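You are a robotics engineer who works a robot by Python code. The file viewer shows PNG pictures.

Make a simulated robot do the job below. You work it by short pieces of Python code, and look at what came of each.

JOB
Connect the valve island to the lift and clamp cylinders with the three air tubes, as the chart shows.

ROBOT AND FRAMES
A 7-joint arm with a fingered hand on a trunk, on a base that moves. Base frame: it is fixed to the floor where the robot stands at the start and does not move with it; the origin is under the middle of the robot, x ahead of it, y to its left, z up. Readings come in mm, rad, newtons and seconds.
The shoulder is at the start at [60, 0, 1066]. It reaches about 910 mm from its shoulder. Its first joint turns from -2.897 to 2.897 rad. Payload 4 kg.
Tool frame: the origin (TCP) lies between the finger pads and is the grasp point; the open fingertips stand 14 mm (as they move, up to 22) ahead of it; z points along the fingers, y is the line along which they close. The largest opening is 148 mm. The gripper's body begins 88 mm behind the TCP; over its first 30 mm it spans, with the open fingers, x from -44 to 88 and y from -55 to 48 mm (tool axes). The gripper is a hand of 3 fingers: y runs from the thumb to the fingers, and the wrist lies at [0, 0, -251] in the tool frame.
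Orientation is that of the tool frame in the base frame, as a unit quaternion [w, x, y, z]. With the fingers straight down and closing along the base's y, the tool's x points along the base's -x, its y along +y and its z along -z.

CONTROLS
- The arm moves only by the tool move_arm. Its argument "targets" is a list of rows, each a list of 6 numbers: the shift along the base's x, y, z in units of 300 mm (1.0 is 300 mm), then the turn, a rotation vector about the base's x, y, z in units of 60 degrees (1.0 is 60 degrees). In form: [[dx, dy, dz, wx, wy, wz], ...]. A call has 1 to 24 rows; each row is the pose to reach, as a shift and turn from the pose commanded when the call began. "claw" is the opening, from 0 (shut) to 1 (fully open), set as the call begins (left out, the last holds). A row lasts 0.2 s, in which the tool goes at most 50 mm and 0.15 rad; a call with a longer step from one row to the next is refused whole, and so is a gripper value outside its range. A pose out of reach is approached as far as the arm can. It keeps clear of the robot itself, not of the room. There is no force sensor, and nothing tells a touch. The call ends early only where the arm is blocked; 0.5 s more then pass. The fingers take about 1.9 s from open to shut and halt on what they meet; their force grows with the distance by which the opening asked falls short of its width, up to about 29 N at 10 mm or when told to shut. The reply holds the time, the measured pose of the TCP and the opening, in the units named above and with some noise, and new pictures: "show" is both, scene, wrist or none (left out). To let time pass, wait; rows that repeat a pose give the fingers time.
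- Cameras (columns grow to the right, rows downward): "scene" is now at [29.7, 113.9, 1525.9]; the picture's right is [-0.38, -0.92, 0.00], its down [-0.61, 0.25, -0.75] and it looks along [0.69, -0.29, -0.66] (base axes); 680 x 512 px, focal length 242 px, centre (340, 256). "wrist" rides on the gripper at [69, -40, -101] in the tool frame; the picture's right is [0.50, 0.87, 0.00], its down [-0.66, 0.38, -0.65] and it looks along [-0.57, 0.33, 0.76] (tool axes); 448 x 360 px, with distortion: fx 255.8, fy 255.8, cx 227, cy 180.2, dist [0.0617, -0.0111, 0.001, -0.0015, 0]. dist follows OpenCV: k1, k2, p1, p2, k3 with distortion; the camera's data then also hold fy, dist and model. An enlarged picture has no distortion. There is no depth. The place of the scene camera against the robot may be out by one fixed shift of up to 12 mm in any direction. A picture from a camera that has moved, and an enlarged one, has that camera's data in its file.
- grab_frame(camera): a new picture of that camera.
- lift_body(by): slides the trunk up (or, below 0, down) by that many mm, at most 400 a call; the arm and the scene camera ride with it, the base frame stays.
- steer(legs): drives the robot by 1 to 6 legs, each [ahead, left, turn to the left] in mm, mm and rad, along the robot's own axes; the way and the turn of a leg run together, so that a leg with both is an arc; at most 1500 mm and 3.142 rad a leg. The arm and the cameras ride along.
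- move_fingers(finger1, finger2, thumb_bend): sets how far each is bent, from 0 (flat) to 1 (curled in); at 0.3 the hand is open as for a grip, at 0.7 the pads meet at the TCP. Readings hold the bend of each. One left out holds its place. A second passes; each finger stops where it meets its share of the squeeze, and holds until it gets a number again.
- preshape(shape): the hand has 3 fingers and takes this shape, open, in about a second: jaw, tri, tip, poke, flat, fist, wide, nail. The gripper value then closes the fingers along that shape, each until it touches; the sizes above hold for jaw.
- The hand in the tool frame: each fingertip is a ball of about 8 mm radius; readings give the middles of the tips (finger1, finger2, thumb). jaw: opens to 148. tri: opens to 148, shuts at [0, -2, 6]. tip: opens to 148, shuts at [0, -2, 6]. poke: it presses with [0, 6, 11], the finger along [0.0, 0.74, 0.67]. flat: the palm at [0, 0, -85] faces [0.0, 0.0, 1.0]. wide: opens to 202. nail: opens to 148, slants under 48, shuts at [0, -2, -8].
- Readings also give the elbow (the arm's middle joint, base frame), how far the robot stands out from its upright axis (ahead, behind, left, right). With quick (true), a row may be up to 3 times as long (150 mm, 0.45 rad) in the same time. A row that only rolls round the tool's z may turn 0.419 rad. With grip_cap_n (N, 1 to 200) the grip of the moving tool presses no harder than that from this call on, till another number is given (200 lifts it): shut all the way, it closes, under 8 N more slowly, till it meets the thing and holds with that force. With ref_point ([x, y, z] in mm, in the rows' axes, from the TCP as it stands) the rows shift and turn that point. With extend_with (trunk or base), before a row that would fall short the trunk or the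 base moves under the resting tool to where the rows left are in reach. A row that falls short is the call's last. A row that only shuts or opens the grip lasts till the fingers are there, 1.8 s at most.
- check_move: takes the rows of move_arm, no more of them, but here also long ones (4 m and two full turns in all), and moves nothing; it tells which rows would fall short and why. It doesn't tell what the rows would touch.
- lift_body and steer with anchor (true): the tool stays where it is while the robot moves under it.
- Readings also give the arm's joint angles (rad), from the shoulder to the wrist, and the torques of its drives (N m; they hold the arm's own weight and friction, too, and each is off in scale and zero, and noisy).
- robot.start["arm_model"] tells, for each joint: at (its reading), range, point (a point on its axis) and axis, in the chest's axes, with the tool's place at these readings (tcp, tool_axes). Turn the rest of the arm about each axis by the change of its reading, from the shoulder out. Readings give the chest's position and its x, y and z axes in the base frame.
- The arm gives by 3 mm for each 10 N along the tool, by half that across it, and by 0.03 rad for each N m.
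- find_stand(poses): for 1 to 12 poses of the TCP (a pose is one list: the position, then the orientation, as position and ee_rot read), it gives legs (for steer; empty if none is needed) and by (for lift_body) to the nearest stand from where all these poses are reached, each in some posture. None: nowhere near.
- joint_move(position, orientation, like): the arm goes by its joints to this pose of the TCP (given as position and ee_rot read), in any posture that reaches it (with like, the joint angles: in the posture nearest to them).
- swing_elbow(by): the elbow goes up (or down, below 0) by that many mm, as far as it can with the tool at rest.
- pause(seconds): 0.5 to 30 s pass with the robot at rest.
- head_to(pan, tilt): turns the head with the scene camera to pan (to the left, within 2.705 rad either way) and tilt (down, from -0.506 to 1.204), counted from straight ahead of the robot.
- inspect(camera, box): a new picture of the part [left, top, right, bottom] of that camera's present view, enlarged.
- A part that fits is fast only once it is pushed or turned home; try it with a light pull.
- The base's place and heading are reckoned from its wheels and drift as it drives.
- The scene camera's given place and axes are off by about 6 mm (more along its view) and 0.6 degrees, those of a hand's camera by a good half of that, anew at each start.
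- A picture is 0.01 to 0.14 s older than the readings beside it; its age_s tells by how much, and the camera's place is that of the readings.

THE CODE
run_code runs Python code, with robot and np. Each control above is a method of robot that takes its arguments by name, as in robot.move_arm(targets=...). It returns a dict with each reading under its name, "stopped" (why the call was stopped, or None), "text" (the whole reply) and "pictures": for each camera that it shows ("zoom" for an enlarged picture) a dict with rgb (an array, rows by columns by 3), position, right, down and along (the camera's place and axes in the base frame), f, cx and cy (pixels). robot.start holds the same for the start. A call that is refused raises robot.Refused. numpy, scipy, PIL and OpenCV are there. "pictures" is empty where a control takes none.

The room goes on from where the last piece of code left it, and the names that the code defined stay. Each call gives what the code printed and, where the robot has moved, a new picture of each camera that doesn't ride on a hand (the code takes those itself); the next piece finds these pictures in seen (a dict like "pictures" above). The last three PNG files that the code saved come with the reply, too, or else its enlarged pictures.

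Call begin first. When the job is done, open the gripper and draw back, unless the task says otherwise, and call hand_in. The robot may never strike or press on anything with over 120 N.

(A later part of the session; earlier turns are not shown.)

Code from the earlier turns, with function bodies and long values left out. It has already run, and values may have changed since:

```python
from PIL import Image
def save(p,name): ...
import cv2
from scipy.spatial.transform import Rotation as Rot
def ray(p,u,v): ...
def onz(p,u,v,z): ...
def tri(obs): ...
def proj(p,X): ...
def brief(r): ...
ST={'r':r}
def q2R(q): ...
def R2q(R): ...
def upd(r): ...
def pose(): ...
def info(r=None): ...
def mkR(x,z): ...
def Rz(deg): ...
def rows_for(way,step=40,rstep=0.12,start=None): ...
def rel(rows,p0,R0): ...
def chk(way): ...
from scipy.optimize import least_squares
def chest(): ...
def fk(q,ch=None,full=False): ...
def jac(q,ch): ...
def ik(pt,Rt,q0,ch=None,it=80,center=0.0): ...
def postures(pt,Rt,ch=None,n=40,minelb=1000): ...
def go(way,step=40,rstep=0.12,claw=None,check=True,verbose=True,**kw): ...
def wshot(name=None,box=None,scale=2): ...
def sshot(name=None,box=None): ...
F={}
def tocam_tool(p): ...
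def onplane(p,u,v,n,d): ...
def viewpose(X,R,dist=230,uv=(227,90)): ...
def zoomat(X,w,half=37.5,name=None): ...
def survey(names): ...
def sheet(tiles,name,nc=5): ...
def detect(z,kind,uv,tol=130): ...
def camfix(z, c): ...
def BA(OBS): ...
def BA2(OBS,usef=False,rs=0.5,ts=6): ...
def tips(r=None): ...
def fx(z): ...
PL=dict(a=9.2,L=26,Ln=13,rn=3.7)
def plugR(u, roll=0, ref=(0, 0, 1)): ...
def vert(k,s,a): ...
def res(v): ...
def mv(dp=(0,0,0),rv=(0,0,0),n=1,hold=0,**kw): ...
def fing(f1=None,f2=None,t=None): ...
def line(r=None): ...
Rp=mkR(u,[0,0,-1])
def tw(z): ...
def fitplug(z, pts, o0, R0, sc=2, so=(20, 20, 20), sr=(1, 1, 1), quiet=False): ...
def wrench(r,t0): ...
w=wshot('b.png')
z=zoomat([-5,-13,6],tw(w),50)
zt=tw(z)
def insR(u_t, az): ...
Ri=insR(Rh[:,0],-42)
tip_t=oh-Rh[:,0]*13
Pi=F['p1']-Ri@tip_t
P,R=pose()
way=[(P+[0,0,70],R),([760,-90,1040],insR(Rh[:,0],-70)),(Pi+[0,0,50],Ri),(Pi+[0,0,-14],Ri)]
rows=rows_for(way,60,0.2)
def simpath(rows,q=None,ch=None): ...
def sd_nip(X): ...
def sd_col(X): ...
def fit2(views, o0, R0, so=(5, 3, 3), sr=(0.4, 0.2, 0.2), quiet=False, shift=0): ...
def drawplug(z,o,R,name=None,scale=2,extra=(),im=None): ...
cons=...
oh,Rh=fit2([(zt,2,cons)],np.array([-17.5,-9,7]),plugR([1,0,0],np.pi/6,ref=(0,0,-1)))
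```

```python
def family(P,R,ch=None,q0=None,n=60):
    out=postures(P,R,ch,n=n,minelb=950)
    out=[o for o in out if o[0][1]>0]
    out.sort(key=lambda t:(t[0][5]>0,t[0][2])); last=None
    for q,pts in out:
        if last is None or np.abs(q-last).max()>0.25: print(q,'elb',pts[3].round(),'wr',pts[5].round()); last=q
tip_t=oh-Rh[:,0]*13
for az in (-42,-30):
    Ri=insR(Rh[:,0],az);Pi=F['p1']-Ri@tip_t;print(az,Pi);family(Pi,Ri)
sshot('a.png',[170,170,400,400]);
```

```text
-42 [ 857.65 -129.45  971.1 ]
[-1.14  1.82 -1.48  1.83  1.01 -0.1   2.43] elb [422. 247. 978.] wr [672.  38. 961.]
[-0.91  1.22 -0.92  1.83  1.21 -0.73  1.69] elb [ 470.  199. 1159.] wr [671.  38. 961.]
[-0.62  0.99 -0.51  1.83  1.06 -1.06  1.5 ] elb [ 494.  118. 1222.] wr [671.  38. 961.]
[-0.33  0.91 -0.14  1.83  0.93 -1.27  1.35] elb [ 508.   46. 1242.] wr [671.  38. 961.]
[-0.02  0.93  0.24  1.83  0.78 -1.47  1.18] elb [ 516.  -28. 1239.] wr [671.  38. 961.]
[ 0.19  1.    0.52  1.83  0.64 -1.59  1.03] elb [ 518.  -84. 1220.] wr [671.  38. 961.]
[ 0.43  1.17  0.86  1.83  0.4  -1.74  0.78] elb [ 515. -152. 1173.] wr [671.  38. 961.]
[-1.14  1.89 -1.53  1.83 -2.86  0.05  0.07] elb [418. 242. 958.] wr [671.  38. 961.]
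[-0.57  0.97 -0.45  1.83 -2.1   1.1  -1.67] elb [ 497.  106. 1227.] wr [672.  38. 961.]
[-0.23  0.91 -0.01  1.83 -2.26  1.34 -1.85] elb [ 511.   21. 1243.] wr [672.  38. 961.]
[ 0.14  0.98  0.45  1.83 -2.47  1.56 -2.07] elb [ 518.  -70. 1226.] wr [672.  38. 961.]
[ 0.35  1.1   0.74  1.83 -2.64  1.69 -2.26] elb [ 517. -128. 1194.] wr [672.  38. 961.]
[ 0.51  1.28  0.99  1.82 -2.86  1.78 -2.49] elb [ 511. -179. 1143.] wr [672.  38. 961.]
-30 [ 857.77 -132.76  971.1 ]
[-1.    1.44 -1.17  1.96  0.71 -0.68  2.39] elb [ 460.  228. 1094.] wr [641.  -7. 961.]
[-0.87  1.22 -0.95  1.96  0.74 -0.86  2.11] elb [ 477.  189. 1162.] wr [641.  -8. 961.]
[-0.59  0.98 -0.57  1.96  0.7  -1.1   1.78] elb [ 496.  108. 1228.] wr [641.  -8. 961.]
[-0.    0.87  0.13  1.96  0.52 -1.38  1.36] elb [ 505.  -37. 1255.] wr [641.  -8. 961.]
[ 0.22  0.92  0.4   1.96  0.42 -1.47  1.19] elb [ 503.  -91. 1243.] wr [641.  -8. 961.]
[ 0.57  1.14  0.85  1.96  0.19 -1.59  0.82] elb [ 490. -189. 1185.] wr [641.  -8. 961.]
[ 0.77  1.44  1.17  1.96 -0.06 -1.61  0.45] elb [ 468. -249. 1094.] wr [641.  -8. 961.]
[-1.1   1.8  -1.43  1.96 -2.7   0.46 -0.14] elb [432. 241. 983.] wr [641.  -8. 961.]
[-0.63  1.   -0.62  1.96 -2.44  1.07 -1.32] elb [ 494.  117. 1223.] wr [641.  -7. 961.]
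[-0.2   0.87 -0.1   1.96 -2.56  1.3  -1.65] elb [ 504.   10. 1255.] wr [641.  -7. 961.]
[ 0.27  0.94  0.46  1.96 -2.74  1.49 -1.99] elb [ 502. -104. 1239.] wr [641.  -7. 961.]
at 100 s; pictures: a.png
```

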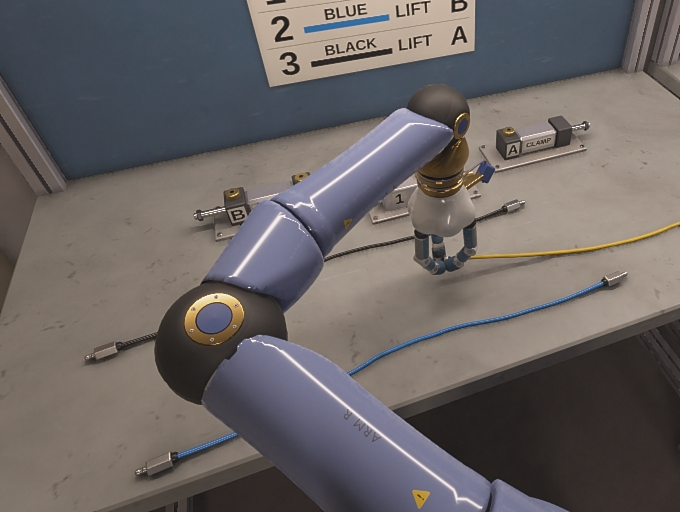

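```python
def preview(qs,n=8):
    q0=np.array(ST['r']['joint angles'])
    for q1 in qs:
        for t in np.linspace(0,1,n+1)[1:]:
            p,R,pts,_=fk(q0+(q1-q0)*t,full=True); print(p.round(),'x',R[:,0],'z',R[:,2],'elb',pts[3].round(),'wr',pts[5].round())
        q0=q1
def jmove(P,R,q):
    r=upd(robot.joint_move(position=[float(x) for x in P],orientation=R2q(R),like=[float(x) for x in q])); info(); return r
P,R=pose(); go([(P+[10,0,90],R)],step=25)
Ri=insR(Rh[:,0],-42);Pi=F['p1']-Ri@tip_t
Pa=Pi+[0,0,70]-Ri[:,2]*60
qa,e,pts=ik(Pa,Ri,[-0.9,1.1,-0.9,1.85,1.2,-0.73,1.69]);print(qa,e)
preview([qa],12)
```

```text
t 101.8 pos [685.0, -122.9, 1023.0] x [-0.194, -0.981, 0.005] z [-0.005, -0.004, -1.0] open 13.2 stop None
  J [-0.719, 1.15, -1.745, 1.578, 1.14, 1.73, 2.304] elbow [495.4, 132.4, 1210.7] base [166.2, -9.6, -0.103] chestz 1065.4
[-1.08  0.99 -0.96  2.02  1.23 -0.77  1.56] 9.503008826536914e-08
[ 709. -139. 1004.] x [-0.11 -0.99  0.09] z [ 0.08 -0.1  -0.99] elb [ 489.  140. 1211.] wr [ 688. -114. 1252.]
[ 733. -153.  988.] x [-0.04 -0.98  0.19] z [ 0.17 -0.2  -0.97] elb [ 483.  147. 1213.] wr [ 690. -104. 1230.]
[ 756. -164.  977.] x [ 0.01 -0.95  0.3 ] z [ 0.26 -0.29 -0.92] elb [ 478.  154. 1215.] wr [ 691.  -91. 1208.]
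[ 776. -172.  969.] x [ 0.06 -0.91  0.42] z [ 0.34 -0.38 -0.86] elb [ 472.  161. 1217.] wr [ 691.  -77. 1186.]
[ 794. -176.  966.] x [ 0.08 -0.84  0.53] z [ 0.42 -0.46 -0.79] elb [ 465.  168. 1219.] wr [ 689.  -62. 1164.]
[ 808. -176.  967.] x [ 0.1  -0.76  0.64] z [ 0.49 -0.52 -0.7 ] elb [ 459.  175. 1221.] wr [ 686.  -44. 1142.]
[ 819. -172.  971.] x [ 0.1  -0.66  0.74] z [ 0.55 -0.58 -0.6 ] elb [ 452.  182. 1223.] wr [ 681.  -26. 1121.]
[ 827. -164.  979.] x [ 0.09 -0.55  0.83] z [ 0.61 -0.63 -0.48] elb [ 445.  188. 1225.] wr [ 674.   -6. 1100.]
[ 830. -152.  990.] x [ 0.07 -0.42  0.9 ] z [ 0.65 -0.66 -0.36] elb [ 437.  194. 1227.] wr [ 666.   15. 1081.]
[ 829. -135. 1004.] x [ 0.04 -0.29  0.96] z [ 0.69 -0.68 -0.23] elb [ 429.  201. 1229.] wr [ 655.   36. 1062.]
[ 823. -114. 1020.] x [-0.   -0.14  0.99] z [ 0.72 -0.68 -0.1 ] elb [ 421.  206. 1231.] wr [ 642.   57. 1045.]
[ 813.  -89. 1039.] x [-0.05  0.    1.  ] z [ 0.74 -0.67  0.04] elb [ 413.  212. 1233.] wr [ 627.   78. 1028.]
at 102 s; pictures: scene
```

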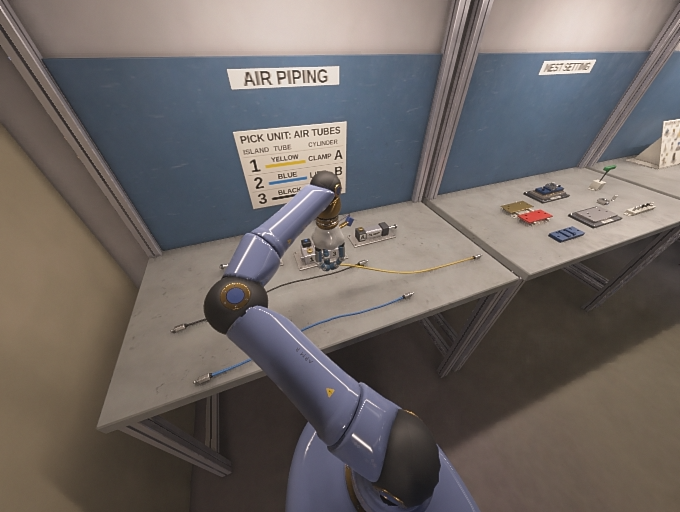

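```python
def jplan(qa,zmin=1040,n=3,xmax=None):
    q0=np.array(ST['r']['joint angles']);W=[]
    p0=fk(q0)[0];p1=fk(qa)[0]
    for t in np.linspace(0,1,n+1)[1:-1]:
        q=q0+(qa-q0)*t;p,R=fk(q);p=p.copy();p[2]=max(p[2],zmin)
        if xmax: p[0]=min(p[0],xmax)
        q,e,_=ik(p,R,q);W.append((p,R,q));print('way',p,q,round(e,4))
    return W+[(*fk(qa),qa)]
W=jplan(qa,1045,3,800)
preview([w[2] for w in W],3)
for p,R,q in W: jmove(p,R,q)
w=wshot('a.png');sshot('b.png',[250,180,500,368]);
```

```text
way [ 776.01 -171.67 1045.  ] [-0.84  1.02 -1.6   1.61  1.05  1.04  2.12] 0.0
way [ 800.   -163.92 1045.  ] [-1.09  0.99 -1.44  1.93  1.13  0.2   1.8 ] 0.0
[ 713. -144. 1023.] x [-0.09 -0.99  0.13] z [ 0.1  -0.14 -0.98] elb [ 484.  140. 1220.] wr [ 688. -109. 1270.]
[ 744. -161. 1030.] x [-0.01 -0.96  0.27] z [ 0.22 -0.27 -0.94] elb [ 473.  147. 1231.] wr [ 689.  -94. 1265.]
[ 776. -172. 1045.] x [ 0.06 -0.91  0.42] z [ 0.34 -0.38 -0.86] elb [ 461.  152. 1242.] wr [ 691.  -77. 1261.]
[ 794. -172. 1039.] x [ 0.09 -0.82  0.56] z [ 0.45 -0.47 -0.76] elb [ 446.  170. 1243.] wr [ 680.  -55. 1229.]
[ 802. -169. 1039.] x [ 0.1 -0.7  0.7] z [ 0.54 -0.55 -0.63] elb [ 429.  187. 1245.] wr [ 666.  -31. 1198.]
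[ 800. -164. 1045.] x [ 0.09 -0.55  0.83] z [ 0.61 -0.63 -0.48] elb [ 411.  203. 1246.] wr [ 648.   -6. 1166.]
[ 817. -149. 1037.] x [ 0.07 -0.37  0.93] z [ 0.67 -0.67 -0.32] elb [ 412.  205. 1242.] wr [ 648.   19. 1117.]
[ 821. -124. 1035.] x [ 0.02 -0.19  0.98] z [ 0.72 -0.68 -0.14] elb [ 413.  209. 1237.] wr [ 641.   48. 1071.]
[ 813.  -89. 1039.] x [-0.05  0.    1.  ] z [ 0.74 -0.67  0.04] elb [ 413.  212. 1233.] wr [ 627.   78. 1028.]
t 103.1 pos [777.0, -170.8, 1046.3] x [0.056, -0.908, 0.416] z [0.337, -0.375, -0.864] open 13.1 stop None
  J [-0.84, 1.002, -1.576, 1.607, 1.016, 1.03, 2.142] elbow [459.9, 147.8, 1246.6] base [166.2, -9.6, -0.103] chestz 1066.3
t 105.0 pos [800.0, -163.3, 1044.5] x [0.094, -0.55, 0.83] z [0.606, -0.63, -0.486] open 11.8 stop None
  J [-1.091, 0.997, -1.44, 1.932, 1.133, 0.209, 1.808] elbow [411.6, 201.8, 1241.6] base [166.2, -9.7, -0.103] chestz 1066.2
t 107.6 pos [812.8, -89.0, 1038.9] x [-0.054, 0.009, 0.998] z [0.743, -0.668, 0.046] open 0.2 stop None
  J [-1.077, 0.983, -0.955, 2.014, 1.234, -0.784, 1.546] elbow [413.5, 209.2, 1234.2] base [166.2, -9.6, -0.103] chestz 1065.2
at 108 s; pictures: scene, a.png, b.png
```

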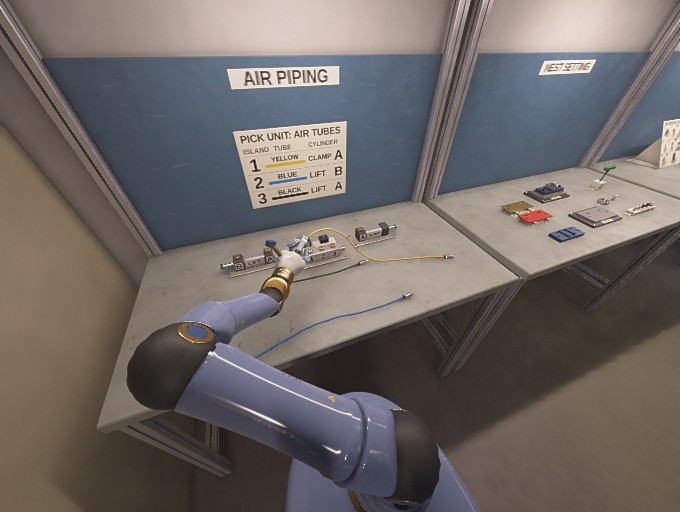

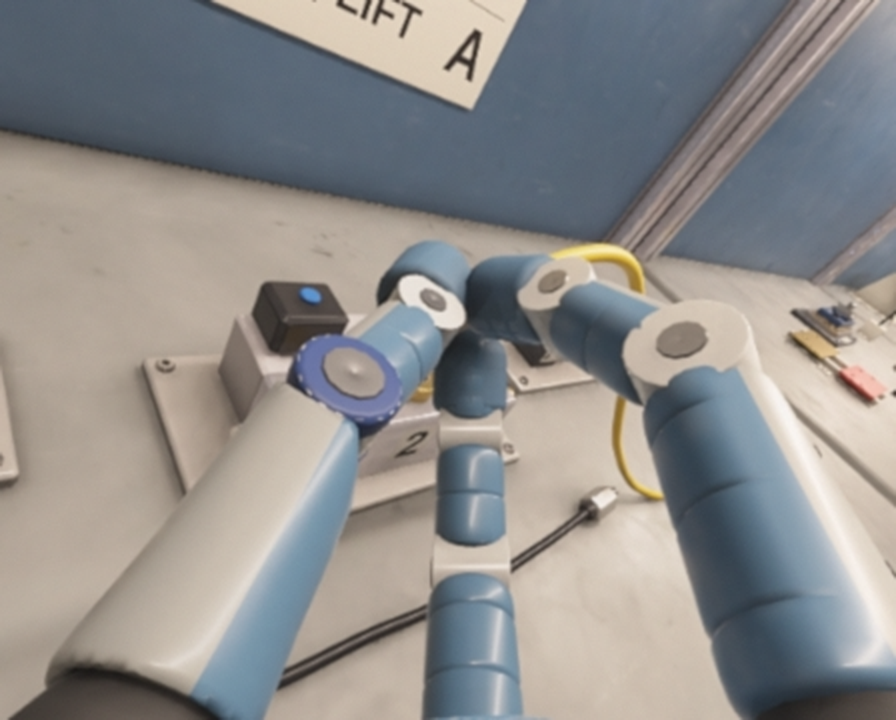

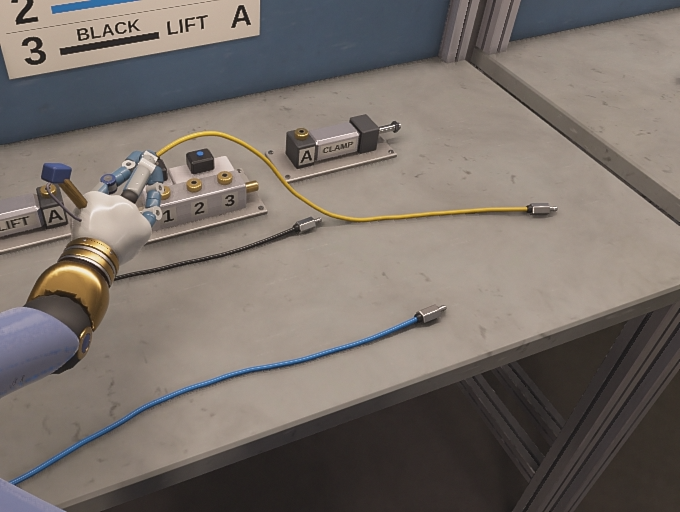

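```python
print(ST['r']['fingertips'],ST['r']['bend'])
sa=sshot('a.png',[275,220,345,272]); wshot('b.png',[170,90,320,210]);
```

```text
[[6.1, 2.3, 5.3], [-13.5, 8.3, 8.3], [0.2, -8.6, 12.5]] [0.71, 0.65, 0.7]
at 108 s; pictures: a.png, b.png
```

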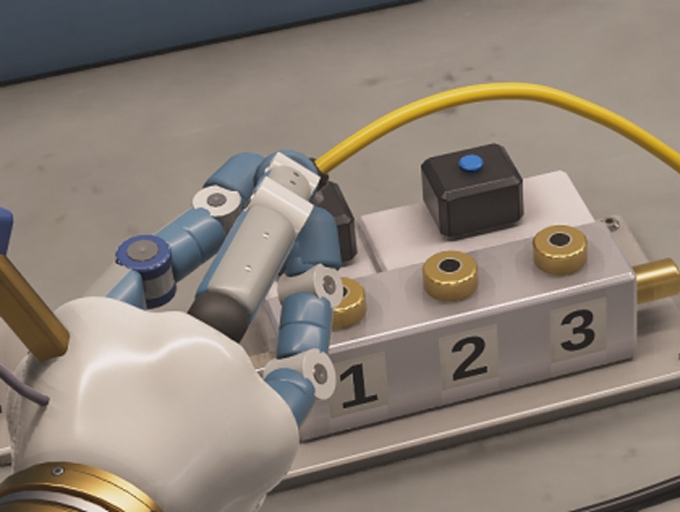

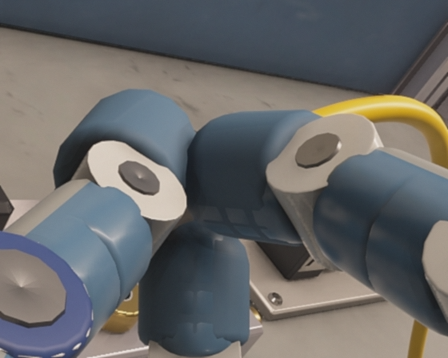

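```python
def hR(az,pitch):  # tool z heading az, pitched down; x upward
    a,p=np.radians([az,pitch]);z=np.array([np.cos(a)*np.cos(p),np.sin(a)*np.cos(p),-np.sin(p)]);return mkR([np.cos(a)*np.sin(p),np.sin(a)*np.sin(p),np.cos(p)],z)
P,R=pose()
way=[([740,-70,1030],hR(-55,10)),([690,-80,990],hR(-80,25)),([690,-90,935],hR(-85,30))]
simpath(rows_for(way,50,0.2))
go(way,step=20,rstep=0.06); print(tips())
sshot('a.png',[270,240,400,338]);wshot('b.png');
```

```text
[-1.16  0.89 -0.96  2.05  1.49 -0.74  1.29] 0.0 elb [ 385.  212. 1261.] wr [ 610.  108. 1051.]
[-1.21  0.78 -0.92  2.07  1.76 -0.78  1.01] 0.0 elb [ 364.  200. 1289.] wr [ 598.  132. 1074.]
[-1.14  0.75 -0.84  2.    1.99 -0.87  0.86] 0.0 elb [ 373.  186. 1296.] wr [ 614.  143. 1081.]
[-1.06  0.72 -0.74  1.92  2.15 -0.97  0.75] 0.0 elb [ 385.  170. 1301.] wr [ 631.  147. 1089.]
[-0.95  0.7  -0.65  1.86  2.29 -1.07  0.69] 0.0 elb [ 400.  152. 1303.] wr [ 650.  144. 1096.]
[-0.87  0.74 -0.58  1.83  2.32 -1.06  0.72] 0.0 elb [ 418.  145. 1294.] wr [ 661.  135. 1078.]
[-0.79  0.77 -0.5   1.8   2.34 -1.05  0.74] 0.0 elb [ 436.  136. 1285.] wr [ 671.  126. 1060.]
t 111.7 pos [690.6, -91.9, 933.6] x [0.041, -0.501, 0.865] z [0.074, -0.862, -0.502] open 0.1 stop None
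  J [-0.874, 0.815, -0.634, 1.796, 2.435, -0.997, 0.675] elbow [429.4, 155.9, 1273.2] base [166.2, -9.7, -0.103] chestz 1065.5
bend [0.71, 0.65, 0.7] r [ 6.4 15.8  8.6] z [ 5.3  8.3 12.5]
at 112 s; pictures: scene, a.png, b.png
```

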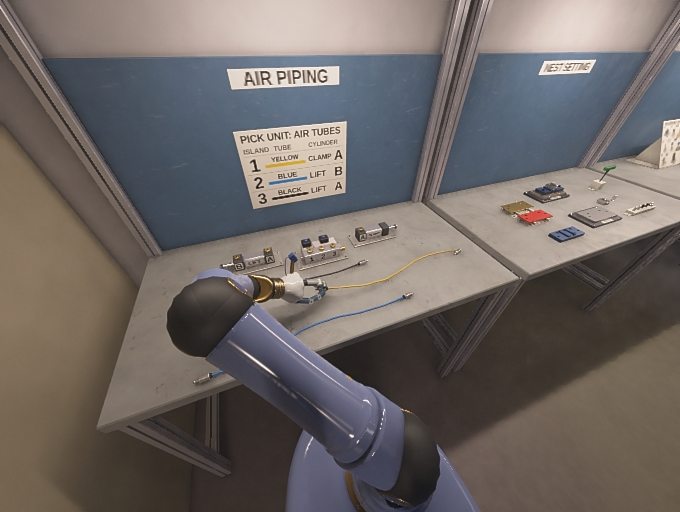

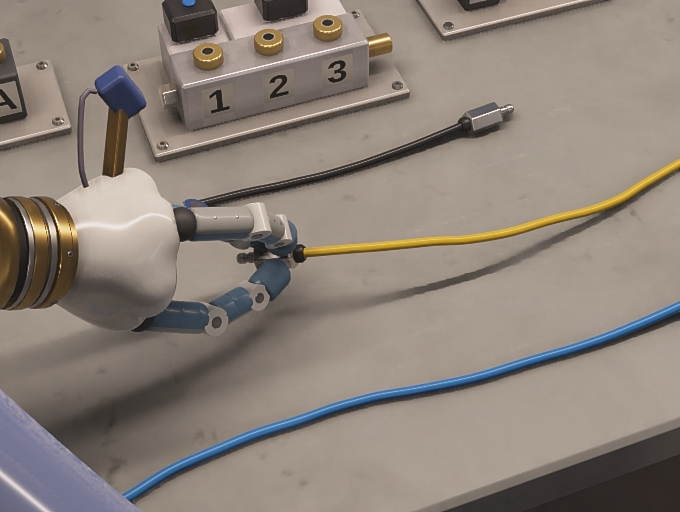

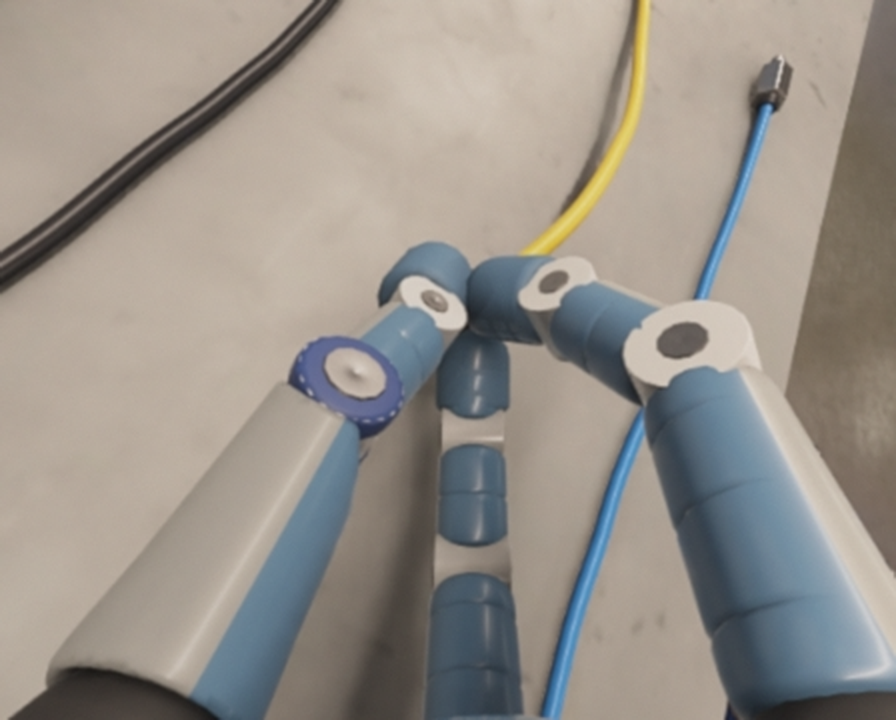

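```python
sshot('a.png',[300,270,345,304])
go([([690,-95,925],hR(-85,45)),([690,-97,908],hR(-85,50))],step=8,rstep=0.06); line()
sshot('b.png',[295,265,355,310])
fing(0.62,0.58,0.58);print(tips())
fing(0.55,0.55,0.5);print(tips())
mv([0,0,50],n=4)
sshot('c.png',[270,240,400,338]);
```

```text
t 113.7 pos [690.0, -95.1, 909.4] x [0.066, -0.762, 0.644] z [0.054, -0.642, -0.765] open 0.1 stop None
  J [-0.641, 0.651, -0.473, 1.836, 2.566, -0.845, 0.478] elbow [429.3, 89.1, 1314.4] base [166.2, -9.7, -0.103] chestz 1064.6
[690.0, -95.1, 909.4] fk [691.  -96.  908.1] tq [0.33, -15.08, -2.48, -4.33, -0.31, -0.27, -0.02] bend [0.71, 0.65, 0.7] r [ 8.3 15.8  6.6] z [ 5.3  8.3 12.7]
bend [0.62, 0.57, 0.58] r [22.5 32.2 31.9] z [6.7 4.8 6.6]
bend [0.55, 0.55, 0.5] r [36.6 35.4 44.8] z [5.3 6.2 6.4]
at 118 s; pictures: scene, a.png, b.png, c.png
```

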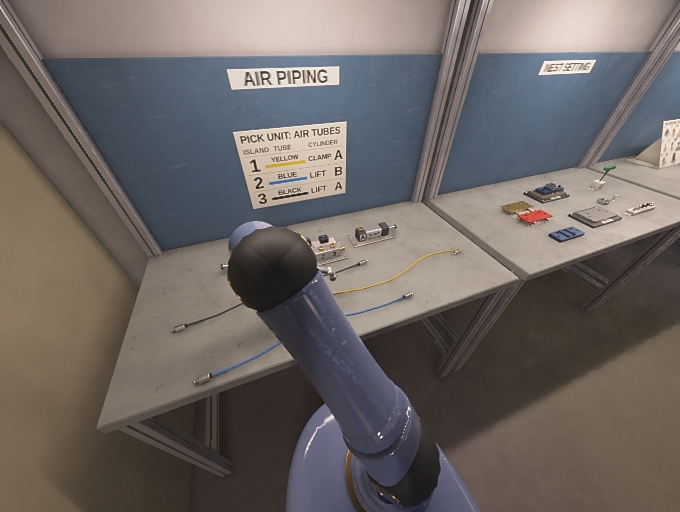

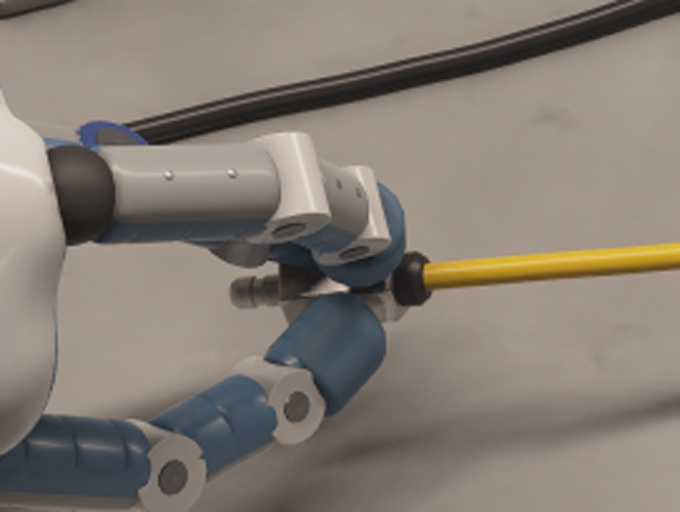

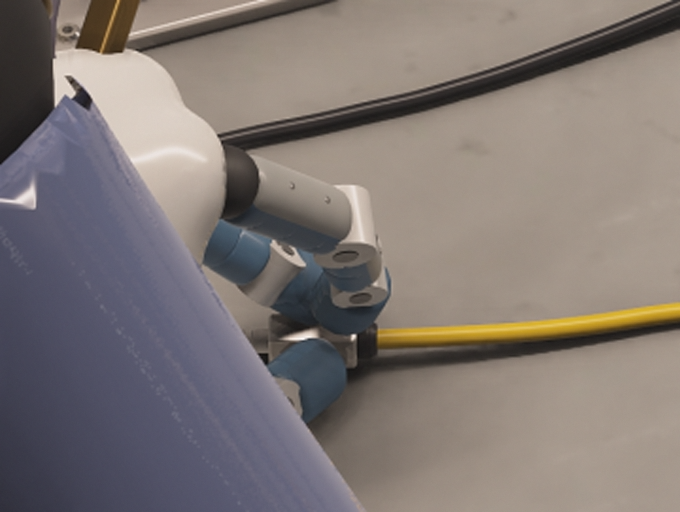

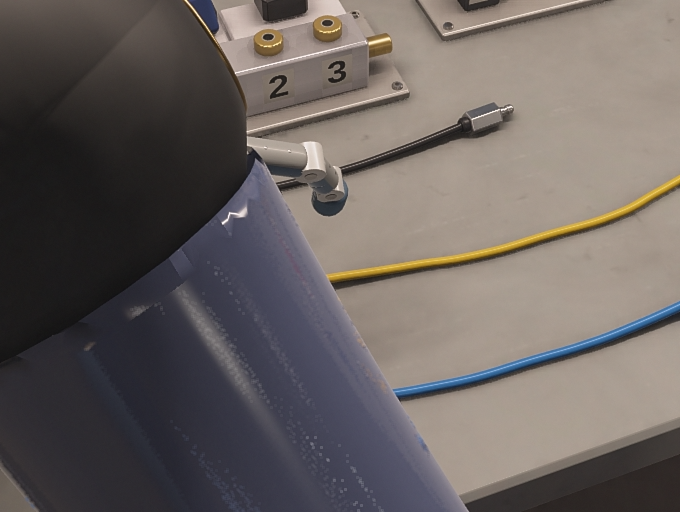

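```python
from scipy import ndimage as ndi
def model_edges(o,R,cam):
    c=R.T@(cam-o);Ps=[];Ds=[];Ws=[]
    a=8.95;s0,s1=0.35,25.65
    fv=[np.array([0,np.cos((k+.5)*np.pi/3),np.sin((k+.5)*np.pi/3)])@c>7.9 for k in range(6)]
    def seg(A,B,n,w=1):
        t=(np.arange(n)+.5)/n;Ps.append(A+t[:,None]*(B-A));Ds.append(np.tile((B-A)/np.linalg.norm(B-A),(n,1)));Ws.append(np.full(n,w))
    for k in range(6):
        if fv[k] or fv[k-1]: seg(vert(k,s0+1,a),vert(k,s1-1,a),14,1 if fv[k]!=fv[k-1] else 0.7)
        if fv[k] or c[0]<0: seg(vert(k,s0,a),vert(k+1,s0,a),6)
        if fv[k] or c[0]>26: seg(vert(k,s1,a),vert(k+1,s1,a),6,0.7)
    ph=np.arctan2(c[2],c[1]);rc=np.hypot(c[1],c[2])
    def cyl(sa,ra,sb,rb,n,w=1):
        for sg in(1,-1):
            t=ph+sg*np.arccos(ra/rc);e=np.array([0,np.cos(t),np.sin(t)]);seg(np.array([sa,0,0])+e*ra,np.array([sb,0,0])+e*rb,n,w)
    def arc(s,r,t0,t1,n,w=1):
        t=ph+np.linspace(t0,t1,n);Ps.append(np.c_[np.full(n,s),r*np.cos(t),r*np.sin(t)]);Ds.append(np.c_[0*t,-np.sin(t),np.cos(t)]);Ws.append(np.full(n,w))
    cyl(-11,3.6,-8,3.6,4,1.5);cyl(-5,3.6,-1,3.6,4,1.5);cyl(26.5,6,29,6,3,1.5);cyl(33,3,39,3,4,0.7)
    if c[0]>0: arc(-13,2.45,-1.0,1.0,6,1.5);arc(31.7,3.05,-1.3,1.3,6,1)
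    else: arc(-13,2.45,2.1,4.2,6,1.5)
    P=np.vstack(Ps);D=np.vstack(Ds);W=np.concatenate(Ws)
    # hidden by the body
    t=np.linspace(1.5,40,20);v=c-P;v/=np.linalg.norm(v,axis=1)[:,None];X=P[:,None]+t[None,:,None]*v[:,None]
    rr=np.hypot(X[...,1],X[...,2]);hid=(((X[...,0]>0.5)&(X[...,0]<25.5)&(rr<7.8))|((X[...,0]>=25.5)&(X[...,0]<30)&(rr<5.6)&(np.hypot(P[:,1],P[:,2])>6.5)[:,None])).any(1)
    return P[~hid],D[~hid],W[~hid]
def projN(z,X):
    d=X-z['position'];w=d@z['along'];return np.stack([z['cx']+z['f']*(d@z['right'])/w,z['cy']+z['f']*(d@z['down'])/w],-1)
def prep(z,sig):
    im=np.sqrt(z['rgb'].astype(float));g=[[ndi.gaussian_filter(im[...,c],sig,order=o)*sig for c in range(3)] for o in((0,1),(1,0))]
    gx,gy=np.array(g[0]),np.array(g[1]);T=np.array([(gx*gx).mean(0),(gx*gy).mean(0),(gy*gy).mean(0)])
    return T
def fmask(z):
    im=cv2.GaussianBlur(z['rgb'].astype(np.float32),(0,0),2);m=((im[...,2]-im[...,0]>22)&(im[...,1]-im[...,0]>10)&(im[...,2]-im[...,0]<70)).astype(np.uint8)
    m=cv2.morphologyEx(m,cv2.MORPH_OPEN,np.ones((25,25),np.uint8));return cv2.dilate(m,np.ones((7,7),np.uint8))
def autofit(zs,o0,R0,so=(2,2,0.5),sr=(0.02,0.01,0.1),N=500,quiet=False,seed=0):
    # so: spread of the middle in the plug's own axes; sr: spread of roll, pitch, yaw
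    zs=zs if isinstance(zs,list) else [zs];rng=np.random.default_rng(seed);S=np.r_[so,sr];mu=np.zeros(6);C=np.diag(S**2);Ms=[fmask(z) for z in zs];mid=np.array([13.,0,0])
    def un(v):
        R=R0@Rot.from_rotvec(v[3:]).as_matrix();return o0+R0@(mid+v[:3])-R@mid,R
    for sig,its in((5,5),(3,5),(1.8,6),(1.3,5)):
        Ts=[prep(z,sig) for z in zs]
        for it in range(its):
            V=rng.multivariate_normal(mu,C,N);V[0]=mu;Rs=R0@Rot.from_rotvec(V[:,3:]).as_matrix();Os=o0+(mid+V[:,:3])@R0.T-Rs@mid;sc=np.zeros(N)
            for z,T,M in zip(zs,Ts,Ms):
                P,D,W=model_edges(*un(mu),z['position'])
                X=Os[:,None]+np.einsum('nij,pj->npi',Rs,P);U=projN(z,X);d=projN(z,X+0.3*np.einsum('nij,pj->npi',Rs,D))-U;d/=np.linalg.norm(d,axis=-1,keepdims=True)+1e-9
                co=[U[...,1].ravel(),U[...,0].ravel()];t=[ndi.map_coordinates(T[i],co,order=1,cval=0).reshape(N,-1) for i in range(3)];m=ndi.map_coordinates(M,co,order=0,cval=1).reshape(N,-1)
                gn=np.sqrt(np.maximum(t[0]*d[...,1]**2-2*t[1]*d[...,0]*d[...,1]+t[2]*d[...,0]**2,0));gt=np.sqrt(np.maximum(t[0]+t[2]-gn**2,0))
                e=np.maximum(gn-gt,0);e=e/(e+0.2);sc+=(np.where(m>0,0.25,e)*W).sum(1)
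            sc-=0.5*((V/S)**2).sum(1)
            el=V[np.argsort(-sc)[:N//10]];dm=el-mu;mu=el.mean(0);C=0.6*(dm.T@dm/len(el))+0.4*C
    o,R=un(mu)
    if not quiet: print('o',o,'u',R[:,0].round(3).tolist(),'n',R[:,2],'tip',o-13*R[:,0],'score',round(sc.max(),1))
    return o,R
o_,R_=autofit(zt,np.array([-17.5,-10,8]),plugR([1,0,0],0.45,ref=(0,0,-1)),so=(2,2,3),sr=(0.25,0.08,0.08));drawplug(zt,o_,R_,'c.png')
P,R=pose()
qd,e,pts=ik([690,-95,990],Rp,[-0.72,1.15,-1.6,1.6,1.2,1.6,2.25]);print(qd,e)
W=jplan(qd,1010,3);preview([w[2] for w in W],2)
```

```text
o [-17.    -8.85  13.13] u [0.997, -0.028, 0.07] n [ 0.08  0.39 -0.92] tip [-29.96  -8.48  12.23] score 51.6
[-0.8   1.15 -1.67  1.64  1.14  1.63  2.35] 1.3279104446537407e-05
way [ 862.1  -158.64 1010.  ] [-0.66  0.7  -0.82  1.75  2.08 -0.13  1.02] 0.0
way [ 861.99 -117.93 1010.  ] [-0.76  0.92 -1.31  1.67  1.54  0.8   1.77] 0.0
[ 791. -147.  983.] x [-0.14 -0.75  0.65] z [ 0.41 -0.64 -0.65] elb [ 424.   80. 1323.] wr [ 689.   15. 1146.]
[ 862. -159. 1010.] x [-0.16 -0.81  0.56] z [ 0.66 -0.51 -0.55] elb [ 439.   87. 1308.] wr [ 697.  -31. 1149.]
[ 893. -141. 1022.] x [-0.02 -0.91  0.42] z [ 0.77 -0.28 -0.57] elb [ 453.  105. 1286.] wr [ 700.  -70. 1165.]
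[ 862. -118. 1010.] x [ 0.12 -0.96  0.24] z [ 0.65 -0.1  -0.75] elb [ 463.  124. 1263.] wr [ 698.  -92. 1198.]
[ 787. -107.  984.] x [ 0.07 -1.    0.06] z [ 0.37 -0.03 -0.93] elb [ 475.  139. 1236.] wr [ 694. -101. 1217.]
[690. -95. 990.] x [-0.19 -0.98 -0.  ] z [ 0. -0. -1.] elb [ 483.  153. 1207.] wr [ 690.  -95. 1241.]
at 118 s; pictures: c.png
```

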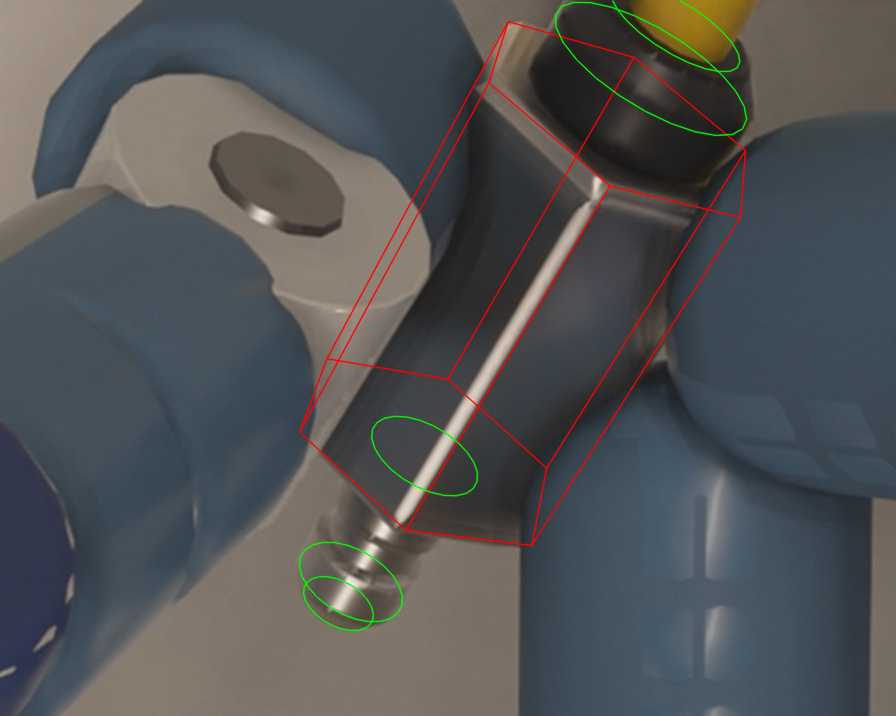

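```python
P,R=pose(); go([(P+[0,0,60],R)],verbose=False)
for p,R,q in jplan(qd,1060,3): jmove(p,R,q)
fing(0.69,0.69,0.5)
w=fx(wshot('a.png'))
```

```text
way [ 869.64 -167.4  1060.  ] [-0.66  0.64 -0.81  1.7   2.1  -0.22  0.95] 0.0
way [ 874.05 -121.82 1060.  ] [-0.76  0.86 -1.34  1.61  1.46  0.79  1.82] 0.0
t 120.0 pos [870.1, -168.1, 1060.6] x [-0.201, -0.782, 0.589] z [0.67, -0.549, -0.5] open 55.6 stop None
  J [-0.649, 0.635, -0.808, 1.695, 2.124, -0.22, 0.918] elbow [427.9, 76.3, 1321.1] base [166.2, -9.7, -0.103] chestz 1066.6
t 121.5 pos [874.1, -122.7, 1060.5] x [0.117, -0.953, 0.278] z [0.693, -0.122, -0.71] open 55.6 stop None
  J [-0.738, 0.808, -1.271, 1.606, 1.398, 0.733, 1.829] elbow [448.1, 107.2, 1291.5] base [166.2, -9.7, -0.103] chestz 1066.0
t 123.0 pos [689.1, -97.4, 990.1] x [-0.19, -0.982, -0.005] z [0.005, 0.004, -1.0] open 55.6 stop None
  J [-0.803, 1.098, -1.621, 1.649, 1.101, 1.58, 2.37] elbow [477.3, 152.0, 1222.7] base [166.2, -9.7, -0.103] chestz 1066.6
at 124 s; pictures: scene, a.png
```

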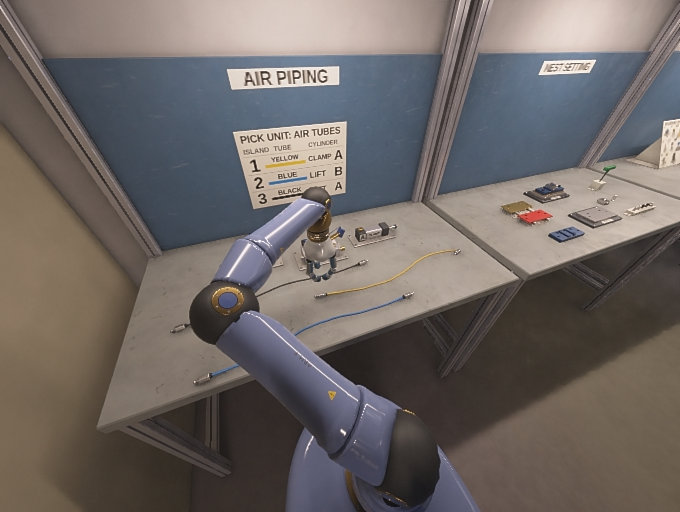

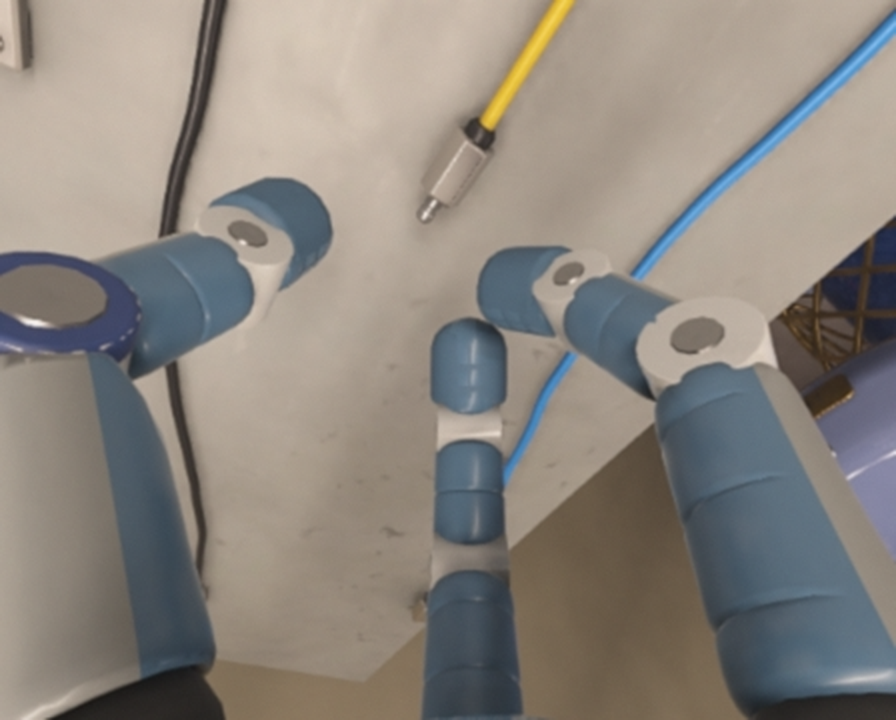

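```python
ZP=889.5
def totool(o,R):
    P,Rt=pose();return Rt.T@(o-P),Rt.T@R
def tobase(o,R):
    P,Rt=pose();return P+Rt@o,Rt@R
def wbase(z):
    P,R=z['tcp'];q=tw(z);q['position']=P+R@q['position']
    for k in('right','down','along'):q[k]=R@q[k]
    return q
def guess(w,tipuv,coluv,sc=2):
    a=onz(w,tipuv[0]/sc,tipuv[1]/sc,ZP);b=onz(w,coluv[0]/sc,coluv[1]/sc,ZP);u=(b-a)/np.linalg.norm(b-a);print('len',np.linalg.norm(b-a).round(1))
    return (a+b)/2-u*9.3,plugR(u)
def ontable(o,R,name=None,so=(2,2,0.5),sr=(0.02,0.01,0.08),half=None):
    w=wbase(wshot());d=(o-w['position'])@w['along'];z=wbase(zoomat(o+R[:,0]*10,w,half or max(37.5,256*30/d)))
    o,R=autofit(z,o,R,so,sr)
    if name: drawplug(z,o,R,name)
    return o,R
o,R=guess(wbase(w),(425,217),(487,125))
o,R=ontable(o,R,'a.png')
fing(0.70,0.70,0.5)
def above(o,u,s=16,y=-18,h=22,G=np.eye(3),roll=0,tilt=0):
    u=np.array([u[0],u[1],0]);u/=np.linalg.norm(u);Rg=mkR(u,[0,0,-1])@Rot.from_euler('xy',[roll,tilt],degrees=True).as_matrix()
    return o+u*s-Rg@np.array([0,y,6])+[0,0,h],Rg@G.T
Pa,Ra=above(o,R[:,0]);go([(Pa,Ra)]);upd(robot.pause(seconds=0.5))
o,R=ontable(o,R,'b.png');print(totool(o,R));print(tips())
```

```text
len 43.1
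o [696.79 -84.83 889.54] u [-0.258, -0.966, -0.003] n [-0.02  0.    1.  ] tip [700.14 -72.27 889.58] score 57.2
t 126.1 pos [672.4, -94.2, 915.8] x [-0.261, -0.965, 0.002] z [-0.004, -0.001, -1.0] open 34.6 stop None
  J [-0.834, 1.189, -1.541, 1.803, 1.199, 1.459, 2.363] elbow [482.8, 168.4, 1191.0] base [166.2, -9.7, -0.103] chestz 1065.6
o [696.84 -83.99 889.56] u [-0.261, -0.965, -0.006] n [-0.03  0.    1.  ] tip [700.23 -71.44 889.64] score 49.2
(array([-16.57, -20.96,  25.73]), array([[ 1.  ,  0.  ,  0.01],
       [-0.  , -1.  ,  0.03],
       [ 0.01, -0.03, -1.  ]]))
bend [0.69, 0.7, 0.5] r [ 8.8  8.2 44.8] z [5.8 5.2 6.4]
at 127 s; pictures: scene, a.png, b.png
```

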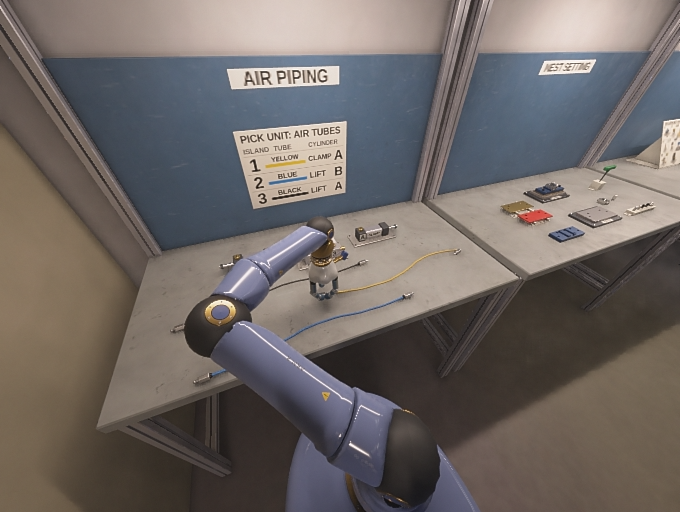

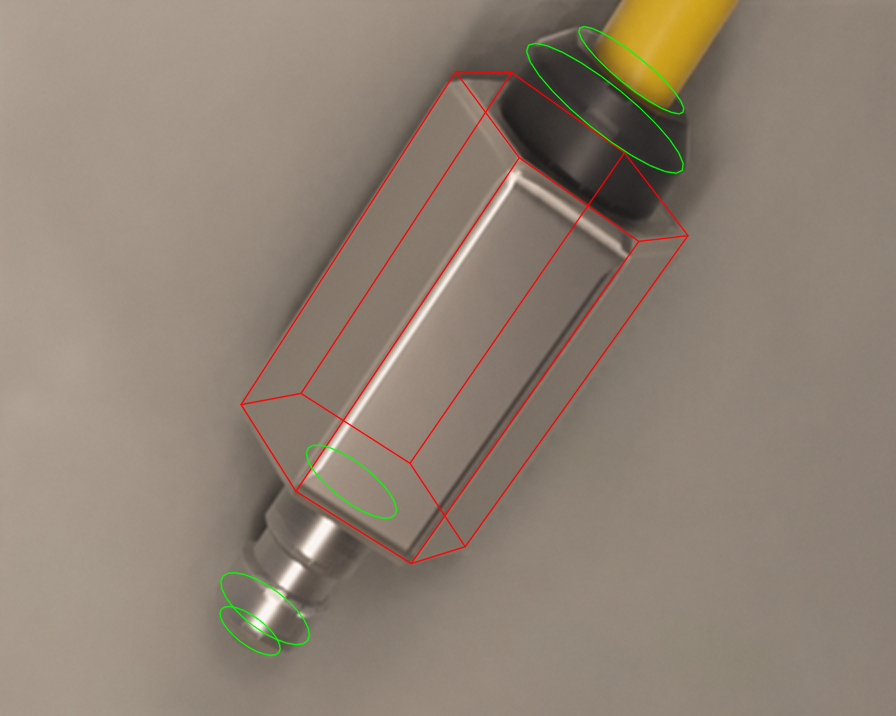

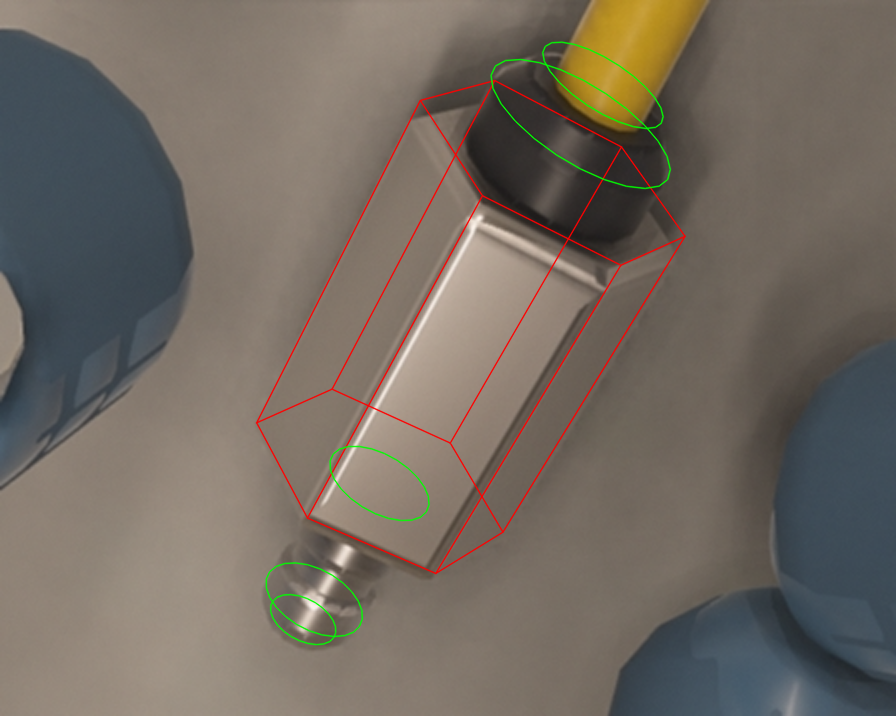

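```python
def force(t0,r=None):
    r=r or ST['r'];q=np.array(r['joint angles']);p,R_,J,_=jac(q,chest());Jv=J[:3]*0.3
    w=np.array([0.25,0.3,0.2,0.15,0.1,0.08,0.05])
    return -np.linalg.lstsq(Jv.T/w[:,None],(np.array(r['joint torques'])-t0)/w,rcond=None)[0]  # force on the tool
def touch(first,n=10,thr=2.5,back=1.0):
    mv([0,0,-first+2]);ts=[]
    for i in range(2): ts.append(mv([0,0,-1])['joint torques'])
    t0=np.mean(ts,0);D=first
    for i in range(n):
        r=mv([0,0,-1]);D+=1;f=force(t0);print(D,f.round(1),r['position'][2],end=' | ')
        if f[2]>thr: break
    mv([0,0,back]);print();return t0
def inhand(o,R,name=None,so=(1.5,1.5,2),sr=(0.2,0.06,0.06),c=(-4,-12,6),half=50):
    z=tw(zoomat(np.array(c,float),tw(dict(f=255.8,cx=227,cy=180.2)),half));o,R=autofit(z,o,R,so,sr)
    ST['z']=z;ST['im']=drawplug(z,o,R,name);return o,R
P,Rt=pose();mv(Rt@[-1.7,-2,0])
t0=touch(17)
P,Rt=pose();yv=Rt[:,1].copy();yv[2]=0;mv(-yv*5.5);line()
oh,Rh=inhand(np.array([-15.5,-13.5,6]),plugR([1,0,0],ref=(0,0,-1)),sr=(0.03,0.02,0.05),so=(1.5,1.5,1));T=[ST['im']]
for b in(0.56,0.58,0.60,0.62):
    fing(t=b);print(b,tips(),force(t0),ST['r']['position']);oh,Rh=inhand(oh,Rh);T.append(ST['im'])
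sheet([cv2.resize(t,(560,448)) for t in T],'a.png',3)
```

```text
18 [-0.1 -0.1  0.2] 899.7 | 19 [ 0.4  0.  -0.3] 898.7 | 20 [ 0.3  0.  -0.1] 897.0 | 21 [-0.3  0.1  0.1] 896.7 | 22 [ 0.6 -0.2 -1. ] 894.6 | 23 [-0.4  0.1  3.5] 894.5 | 
[683.8, -93.5, 895.8] fk [683.8 -93.9 895.9] tq [-0.17, -15.38, -7.27, -1.97, 0.14, -0.11, -0.05] bend [0.7, 0.7, 0.5] r [ 8.4  8.2 44.8] z [5.9 5.2 6.4]
o [-13.62 -13.73   5.98] u [1.0, -0.009, 0.002] n [ 0.    0.02 -1.  ] tip [-26.62 -13.61   5.95] score 57.9
0.56 bend [0.7, 0.7, 0.56] r [ 8.4  8.2 34.1] z [5.9 5.2 6.3] [ 0.23 -0.27 -0.41] [683.6, -93.2, 895.7]
o [-14.63 -14.6    8.04] u [1.0, 0.013, -0.003] n [-0.    0.18 -0.98] tip [-27.63 -14.77   8.07] score 52.6
0.58 bend [0.7, 0.7, 0.57] r [ 8.4  8.2 31.7] z [5.9 5.2 6.1] [ 0.19 -0.15  0.01] [683.6, -93.2, 895.8]
o [-15.   -14.47   8.52] u [1.0, 0.015, 0.003] n [ 0.    0.17 -0.98] tip [-28.   -14.66   8.48] score 53.3
0.6 bend [0.7, 0.7, 0.6] r [ 8.9  9.4 26.2] z [5.7 5.7 4.8] [0.26 0.11 0.04] [683.6, -93.1, 895.5]
o [-15.14 -10.23   8.33] u [1.0, -0.014, 0.019] n [ 0.02  0.14 -0.99] tip [-28.14 -10.06   8.09] score 53.7
0.62 bend [0.68, 0.68, 0.65] r [11.5  9.1 20.8] z [7.2 6.8 7.2] [ 1.27 -0.08  3.33] [682.9, -93.3, 896.1]
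o [-14.61  -6.91   9.82] u [1.0, -0.011, 0.004] n [ 0.01  0.13 -0.99] tip [-27.61  -6.76   9.77] score 54.4
at 137 s; pictures: scene, a.png
```

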